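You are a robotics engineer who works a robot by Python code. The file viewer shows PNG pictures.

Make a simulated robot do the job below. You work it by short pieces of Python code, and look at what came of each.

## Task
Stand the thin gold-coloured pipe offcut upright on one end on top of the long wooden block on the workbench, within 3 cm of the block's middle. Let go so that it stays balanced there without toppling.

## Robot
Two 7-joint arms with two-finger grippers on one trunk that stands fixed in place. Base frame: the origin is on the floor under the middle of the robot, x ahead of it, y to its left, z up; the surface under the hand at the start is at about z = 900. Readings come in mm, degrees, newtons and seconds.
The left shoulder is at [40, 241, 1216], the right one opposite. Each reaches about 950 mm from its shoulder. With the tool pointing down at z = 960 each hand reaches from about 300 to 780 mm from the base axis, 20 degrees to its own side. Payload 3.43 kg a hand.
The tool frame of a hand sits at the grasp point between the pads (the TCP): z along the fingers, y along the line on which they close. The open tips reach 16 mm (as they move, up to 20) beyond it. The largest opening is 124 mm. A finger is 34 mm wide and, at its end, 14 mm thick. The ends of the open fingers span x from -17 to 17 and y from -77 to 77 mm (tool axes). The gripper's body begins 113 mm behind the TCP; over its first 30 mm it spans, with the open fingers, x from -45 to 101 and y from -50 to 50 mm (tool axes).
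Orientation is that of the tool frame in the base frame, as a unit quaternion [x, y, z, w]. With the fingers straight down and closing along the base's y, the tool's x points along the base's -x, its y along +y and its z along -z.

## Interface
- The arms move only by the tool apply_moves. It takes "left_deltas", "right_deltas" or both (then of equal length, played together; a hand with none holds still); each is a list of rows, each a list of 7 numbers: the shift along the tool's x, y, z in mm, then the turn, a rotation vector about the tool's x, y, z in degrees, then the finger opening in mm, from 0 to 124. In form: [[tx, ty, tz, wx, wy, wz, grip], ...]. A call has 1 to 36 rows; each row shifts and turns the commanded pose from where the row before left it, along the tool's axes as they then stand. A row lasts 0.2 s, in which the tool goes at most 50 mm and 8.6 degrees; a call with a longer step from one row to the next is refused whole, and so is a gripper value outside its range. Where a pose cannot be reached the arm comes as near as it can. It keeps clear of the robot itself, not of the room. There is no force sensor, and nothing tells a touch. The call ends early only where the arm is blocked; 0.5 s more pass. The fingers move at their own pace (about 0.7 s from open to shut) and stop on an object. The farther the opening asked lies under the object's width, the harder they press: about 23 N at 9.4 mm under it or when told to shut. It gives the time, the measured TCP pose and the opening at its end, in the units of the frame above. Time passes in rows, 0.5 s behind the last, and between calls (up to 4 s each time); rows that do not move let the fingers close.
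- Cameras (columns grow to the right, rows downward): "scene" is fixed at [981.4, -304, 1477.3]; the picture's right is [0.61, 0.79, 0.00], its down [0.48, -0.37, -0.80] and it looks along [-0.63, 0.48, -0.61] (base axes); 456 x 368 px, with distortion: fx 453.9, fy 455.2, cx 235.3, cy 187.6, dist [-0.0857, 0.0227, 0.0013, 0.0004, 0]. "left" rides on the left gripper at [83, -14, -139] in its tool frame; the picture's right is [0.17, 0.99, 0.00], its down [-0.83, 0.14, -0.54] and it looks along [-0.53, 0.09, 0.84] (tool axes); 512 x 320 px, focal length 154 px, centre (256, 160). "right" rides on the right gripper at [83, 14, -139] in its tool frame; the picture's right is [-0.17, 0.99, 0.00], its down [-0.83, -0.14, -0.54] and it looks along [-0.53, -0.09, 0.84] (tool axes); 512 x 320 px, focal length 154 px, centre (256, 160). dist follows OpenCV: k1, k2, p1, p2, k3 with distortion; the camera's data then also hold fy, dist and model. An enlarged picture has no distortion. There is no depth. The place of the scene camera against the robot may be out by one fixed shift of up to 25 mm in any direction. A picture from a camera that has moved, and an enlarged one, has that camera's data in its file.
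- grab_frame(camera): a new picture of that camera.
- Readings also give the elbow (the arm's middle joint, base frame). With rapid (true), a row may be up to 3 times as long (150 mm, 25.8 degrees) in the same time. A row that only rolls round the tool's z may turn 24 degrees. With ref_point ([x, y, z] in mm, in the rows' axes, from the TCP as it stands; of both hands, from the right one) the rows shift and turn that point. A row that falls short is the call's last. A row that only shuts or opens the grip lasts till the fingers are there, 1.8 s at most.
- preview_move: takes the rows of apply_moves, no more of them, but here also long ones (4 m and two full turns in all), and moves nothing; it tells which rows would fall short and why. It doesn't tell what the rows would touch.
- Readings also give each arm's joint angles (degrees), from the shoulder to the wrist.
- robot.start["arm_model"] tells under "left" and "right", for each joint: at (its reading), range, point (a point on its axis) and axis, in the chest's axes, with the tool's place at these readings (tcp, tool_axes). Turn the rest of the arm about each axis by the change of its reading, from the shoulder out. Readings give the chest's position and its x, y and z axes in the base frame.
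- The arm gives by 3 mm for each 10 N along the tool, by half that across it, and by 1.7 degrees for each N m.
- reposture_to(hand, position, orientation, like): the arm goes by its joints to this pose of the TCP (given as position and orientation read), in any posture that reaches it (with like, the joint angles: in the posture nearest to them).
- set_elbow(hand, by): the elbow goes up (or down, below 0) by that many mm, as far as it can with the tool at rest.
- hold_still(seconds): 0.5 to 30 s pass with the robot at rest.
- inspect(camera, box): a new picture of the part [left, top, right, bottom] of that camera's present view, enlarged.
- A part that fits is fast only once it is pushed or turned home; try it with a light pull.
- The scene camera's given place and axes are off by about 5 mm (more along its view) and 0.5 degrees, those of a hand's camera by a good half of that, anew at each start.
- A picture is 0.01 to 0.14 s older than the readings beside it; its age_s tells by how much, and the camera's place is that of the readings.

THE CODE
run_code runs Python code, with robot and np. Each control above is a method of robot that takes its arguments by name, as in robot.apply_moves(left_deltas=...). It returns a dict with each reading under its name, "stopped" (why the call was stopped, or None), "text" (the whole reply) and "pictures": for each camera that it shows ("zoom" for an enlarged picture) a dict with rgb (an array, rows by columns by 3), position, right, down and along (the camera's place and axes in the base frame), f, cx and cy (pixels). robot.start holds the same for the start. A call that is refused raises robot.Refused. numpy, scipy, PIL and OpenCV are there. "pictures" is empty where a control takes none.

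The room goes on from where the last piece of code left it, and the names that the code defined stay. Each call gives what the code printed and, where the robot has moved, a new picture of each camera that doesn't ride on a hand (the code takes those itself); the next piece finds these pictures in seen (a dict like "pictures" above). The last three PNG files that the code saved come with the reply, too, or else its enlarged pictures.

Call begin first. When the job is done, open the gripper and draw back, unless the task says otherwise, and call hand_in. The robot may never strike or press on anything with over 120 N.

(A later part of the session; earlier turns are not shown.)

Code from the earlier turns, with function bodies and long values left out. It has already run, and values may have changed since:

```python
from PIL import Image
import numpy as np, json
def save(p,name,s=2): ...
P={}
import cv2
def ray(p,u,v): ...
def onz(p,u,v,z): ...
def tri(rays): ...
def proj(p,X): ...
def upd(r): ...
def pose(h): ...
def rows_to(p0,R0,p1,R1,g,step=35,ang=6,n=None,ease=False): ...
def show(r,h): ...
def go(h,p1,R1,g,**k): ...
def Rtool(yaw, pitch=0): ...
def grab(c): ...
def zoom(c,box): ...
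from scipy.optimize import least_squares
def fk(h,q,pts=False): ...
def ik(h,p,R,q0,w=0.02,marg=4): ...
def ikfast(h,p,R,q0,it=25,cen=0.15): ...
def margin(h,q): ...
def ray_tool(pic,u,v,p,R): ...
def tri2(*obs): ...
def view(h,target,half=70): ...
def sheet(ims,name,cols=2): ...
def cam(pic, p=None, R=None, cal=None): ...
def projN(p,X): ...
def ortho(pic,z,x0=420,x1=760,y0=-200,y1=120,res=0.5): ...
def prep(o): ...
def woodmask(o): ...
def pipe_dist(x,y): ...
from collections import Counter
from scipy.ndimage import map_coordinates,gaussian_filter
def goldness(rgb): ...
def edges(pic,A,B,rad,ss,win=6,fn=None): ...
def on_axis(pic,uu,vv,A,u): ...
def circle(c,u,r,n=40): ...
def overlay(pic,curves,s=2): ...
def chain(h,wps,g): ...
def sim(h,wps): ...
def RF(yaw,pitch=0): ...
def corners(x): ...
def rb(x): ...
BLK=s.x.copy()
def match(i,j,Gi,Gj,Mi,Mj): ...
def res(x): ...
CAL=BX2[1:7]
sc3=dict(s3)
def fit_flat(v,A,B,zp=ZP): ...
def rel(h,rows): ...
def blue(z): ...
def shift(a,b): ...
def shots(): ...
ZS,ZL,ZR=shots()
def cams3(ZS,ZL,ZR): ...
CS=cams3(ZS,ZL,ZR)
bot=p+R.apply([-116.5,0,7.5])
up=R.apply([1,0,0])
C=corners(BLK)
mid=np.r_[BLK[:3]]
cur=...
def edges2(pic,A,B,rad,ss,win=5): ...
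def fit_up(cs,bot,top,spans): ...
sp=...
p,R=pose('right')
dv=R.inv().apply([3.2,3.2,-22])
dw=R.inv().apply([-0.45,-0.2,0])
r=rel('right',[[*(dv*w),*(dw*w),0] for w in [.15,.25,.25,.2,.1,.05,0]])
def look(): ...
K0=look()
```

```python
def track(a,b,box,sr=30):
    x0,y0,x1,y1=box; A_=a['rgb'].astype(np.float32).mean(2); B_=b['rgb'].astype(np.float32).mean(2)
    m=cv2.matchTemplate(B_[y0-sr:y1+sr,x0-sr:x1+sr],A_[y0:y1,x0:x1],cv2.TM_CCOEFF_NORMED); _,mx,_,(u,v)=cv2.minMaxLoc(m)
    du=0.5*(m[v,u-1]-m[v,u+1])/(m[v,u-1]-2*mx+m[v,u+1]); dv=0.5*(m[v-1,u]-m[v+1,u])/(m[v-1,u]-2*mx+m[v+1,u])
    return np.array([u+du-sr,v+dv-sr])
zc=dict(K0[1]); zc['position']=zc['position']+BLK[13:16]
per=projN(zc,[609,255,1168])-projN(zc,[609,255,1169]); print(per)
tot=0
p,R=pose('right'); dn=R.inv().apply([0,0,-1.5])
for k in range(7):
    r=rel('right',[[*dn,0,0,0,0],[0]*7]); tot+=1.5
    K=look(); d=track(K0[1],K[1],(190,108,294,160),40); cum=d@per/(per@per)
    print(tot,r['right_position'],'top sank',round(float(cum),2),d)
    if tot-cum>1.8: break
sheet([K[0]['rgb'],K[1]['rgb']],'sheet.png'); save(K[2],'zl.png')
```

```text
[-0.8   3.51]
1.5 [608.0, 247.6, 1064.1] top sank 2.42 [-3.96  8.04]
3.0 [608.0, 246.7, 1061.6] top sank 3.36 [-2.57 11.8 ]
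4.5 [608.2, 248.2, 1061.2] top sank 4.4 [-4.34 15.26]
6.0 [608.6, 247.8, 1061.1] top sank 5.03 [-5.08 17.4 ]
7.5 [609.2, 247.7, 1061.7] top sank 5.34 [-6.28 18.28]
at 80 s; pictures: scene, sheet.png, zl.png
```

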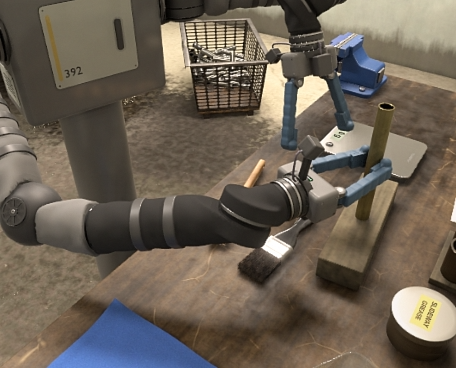

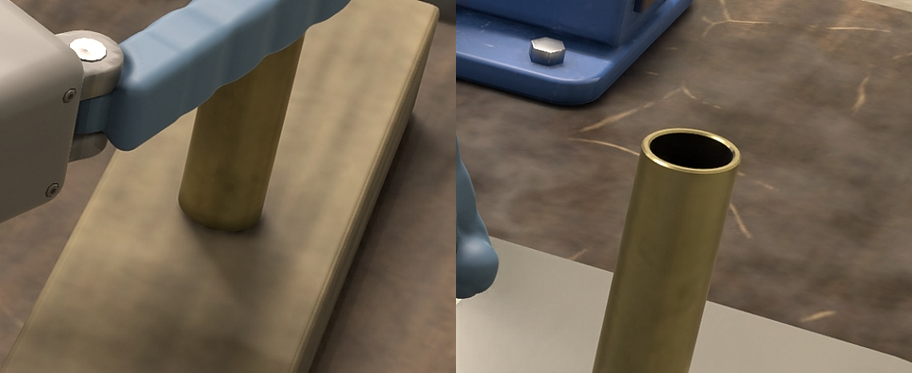

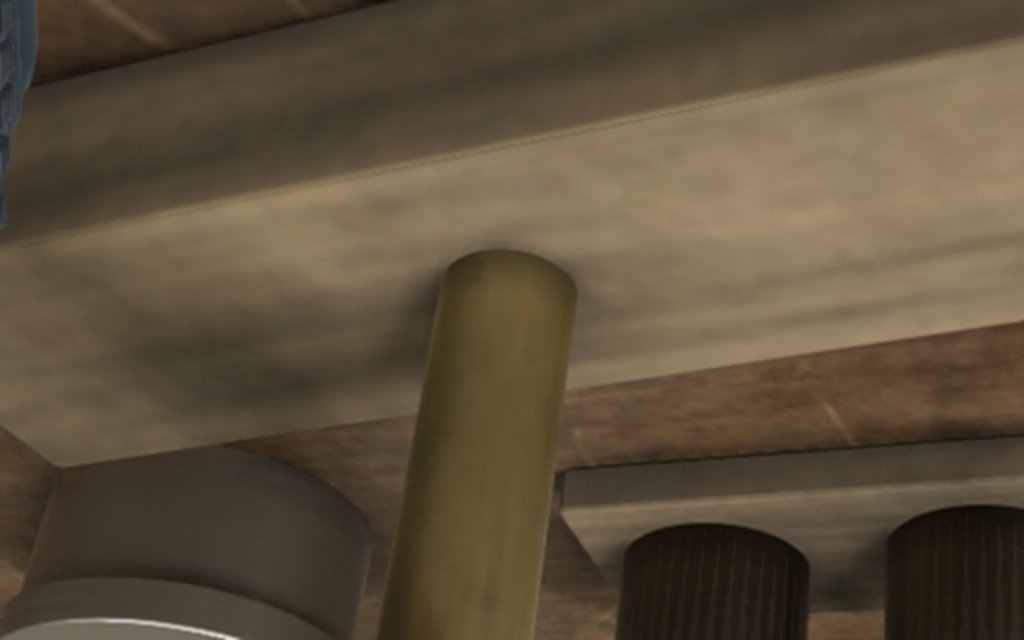

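```python
CS=cams3(*shots()); p,R=pose('right'); bot=p+R.apply([-117.5,0,7.5]); up=R.apply([1,0,0])
a,b=fit_up(CS,bot,bot+220*up,sp)
lean=np.degrees(np.linalg.norm((b-a)[:2])/220); print(lean)
if lean<1.5:
    r=rel('right',[[0,0,0,0,0,0,g] for g in [12,16,16,20,20,20,23.5,23.5,23.5,27,27,27,30.5,30.5,34,38,44,50,50]]); show(r,'right')
    upd(robot.hold_still(seconds=1.5))
    ZS,ZL,ZR=shots(); save(ZS,'zs.png'); save(ZL,'zl.png'); save(ZR,'zr.png')
```

```text
bottom [608.41 252.94 944.16] top [ 609.91  252.2  1164.15] r 11.62 lean x,y deg [ 0.39 -0.19] Counter({1: 60, 0: 59, 2: 32}) 0.22312242300992757
0.4348879113830548
right t 84.3 stopped None pos [ 608.8  247.5 1057.9] w 50.1 
 axes x,y,z [[0.0, 0.006, 1.0], [0.996, -0.088, 0.0], [0.088, 0.996, -0.006]] 
 joints [55.5, 2.4, -55.9, 66.2, -70.3, 43.7, -84.2] elbow [352.6, -232.9, 1021.2]
at 86 s; pictures: scene, zs.png, zl.png, zr.png
```

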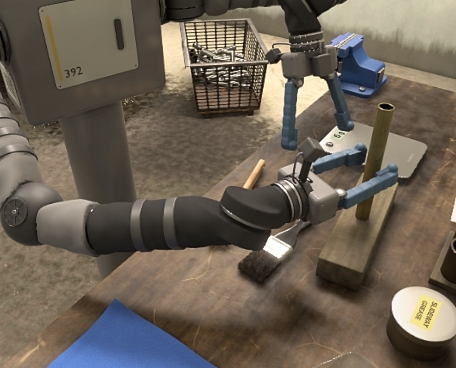

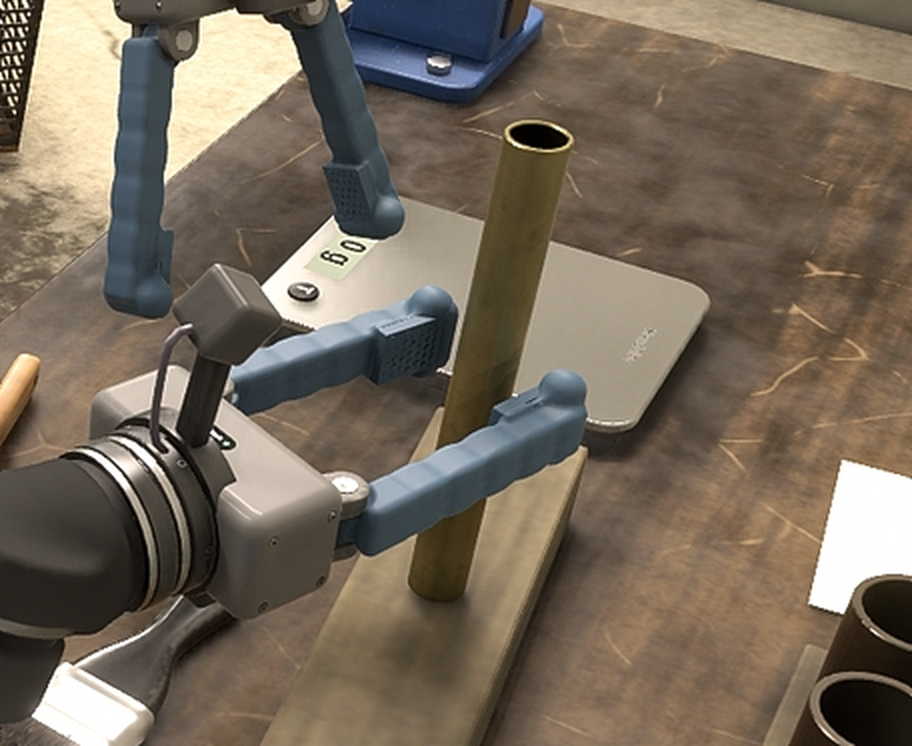

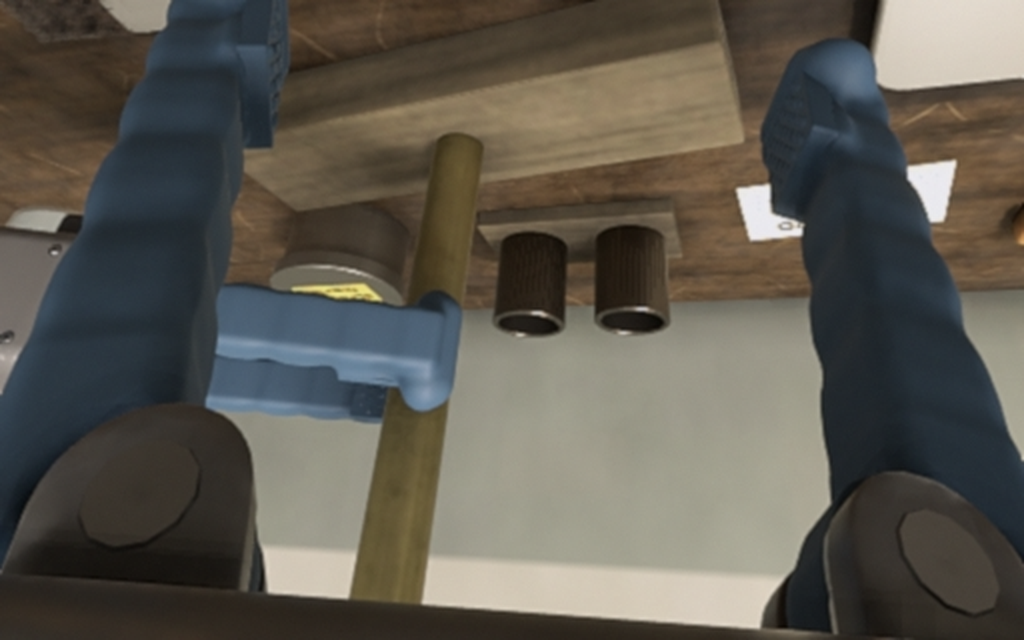

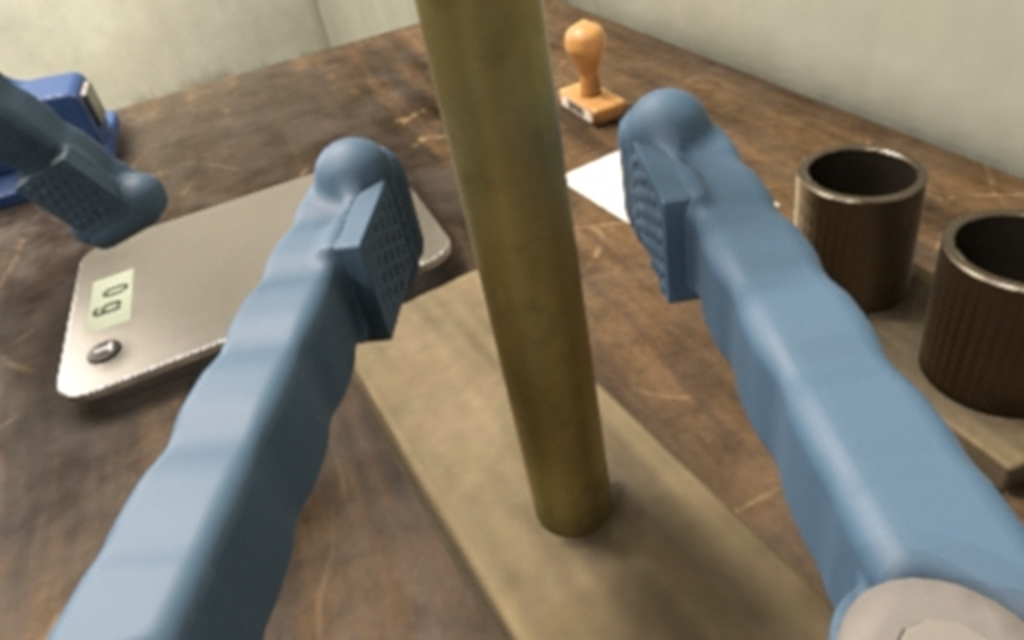

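```python
K1=look()
r=rel('right',[[0,0,0,0,0,0,g] for g in [70,90,100,100]])
rows=[[0,0,-d,0,0,0,100] for d in [3,6,10,12,14,15]]+[[8,0,-14,0,0,0,124]]*6+[[6,0,-6,0,0,0,124]]
print(robot.preview_move(right_deltas=rows)['text'])
r=rel('right',rows); show(r,'right')
r=go('left',[400,270,1090],Rtool(-3,15),124,ease=True,step=15,ang=3)
upd(robot.hold_still(seconds=8))
K2=look(); print('top moved px',track(K1[1],K2[1],(185,125,290,178),20))
CS=cams3(zoom('scene',[280,75,456,290]),zoom('left',[130,120,370,270]),zoom('right',[176,110,336,250]))
a,b=fit_up(CS,np.array([608.5,253,944.]),np.array([608.5,253,1164.]),[np.linspace(.05,.95,40)]*3)
print('off middle',np.linalg.norm(a[:2]-BLK[:2]))
Image.fromarray(overlay(CS[0],[np.array([C[k] for k in 'abcda']),circle(mid,np.array([0,0,1.]),30)])).save('zs.png')
save(grab('left'),'left.png'); sheet([P['scene']['rgb'],grab('scene')['rgb']],'sheet.png')
```

```text
every row is in reach
right t 90.8 stopped None pos [ 597.6   98.3 1114.6] w 123.9 
 axes x,y,z [[-0.002, 0.008, 1.0], [0.996, -0.084, 0.002], [0.084, 0.996, -0.008]] 
 joints [55.5, 23.2, -52.0, 86.1, -68.3, 48.6, -76.0] elbow [334.7, -363.9, 1033.6]
left t 92.4 stopped None pos [ 399.8  271.6 1089.7] w 124.0 
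 axes x,y,z [[-0.964, 0.052, -0.262], [0.055, 0.999, -0.001], [0.261, -0.015, -0.965]] 
 joints [101.4, 68.7, -79.8, 136.9, -124.7, 116.3, -153.5] elbow [197.6, 573.0, 1254.2]
top moved px [ 0.01 -0.  ]
bottom [608.04 253.23 944.  ] top [ 609.43  252.06 1164.  ] r 11.35 lean x,y deg [ 0.36 -0.3 ] Counter({0: 80, 1: 80, 2: 63}) 0.33308196363507214
off middle 1.218981683972661
at 100 s; pictures: scene, zs.png, left.png, sheet.png
```

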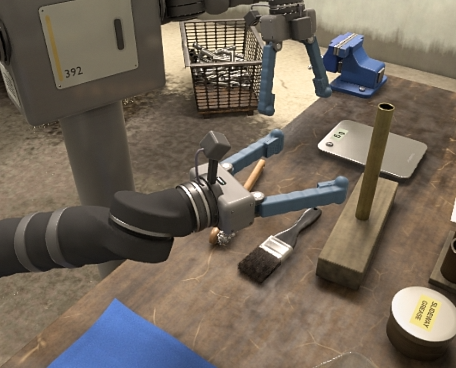

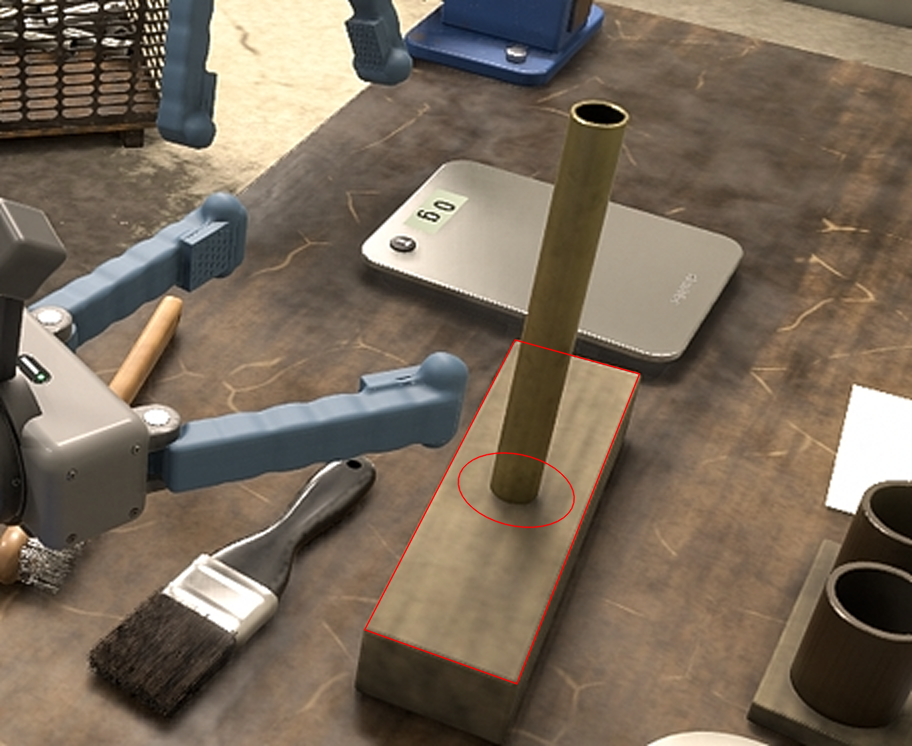

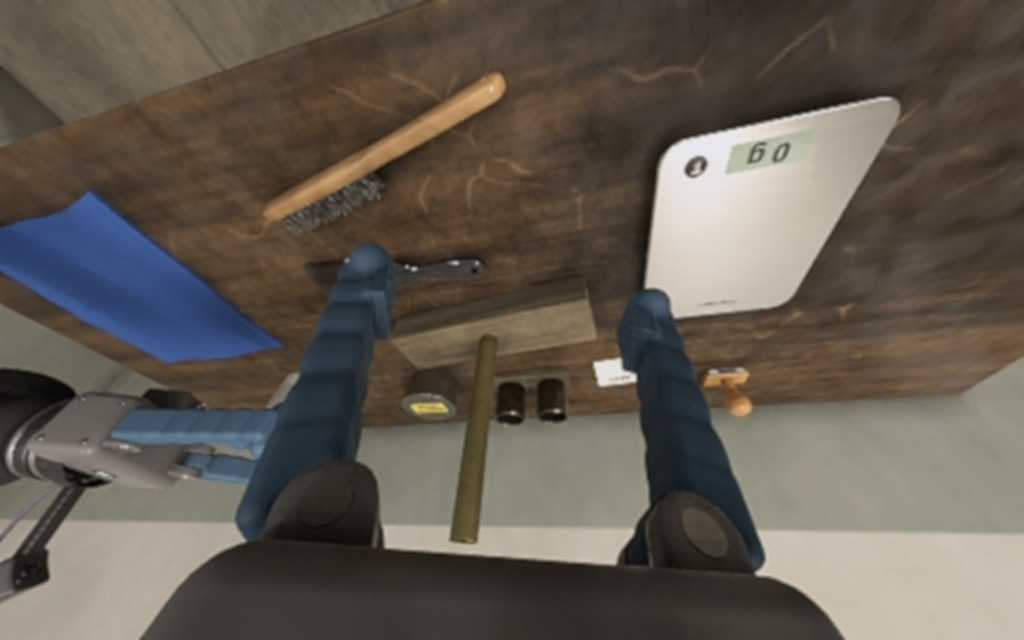

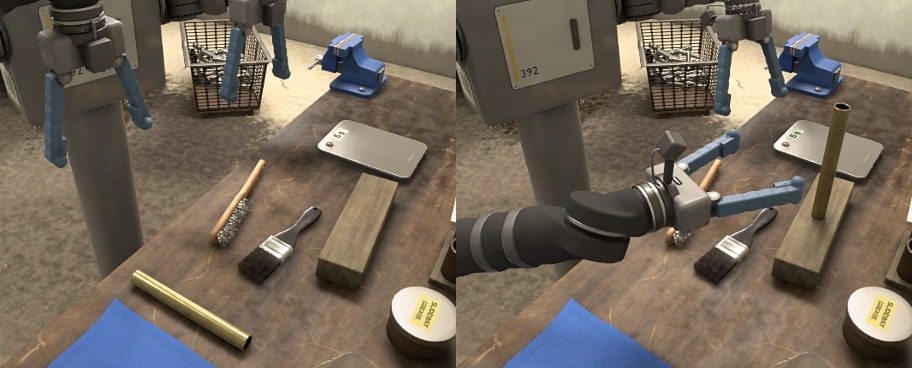

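Request:
hand_in()

```text
Handed in.
```

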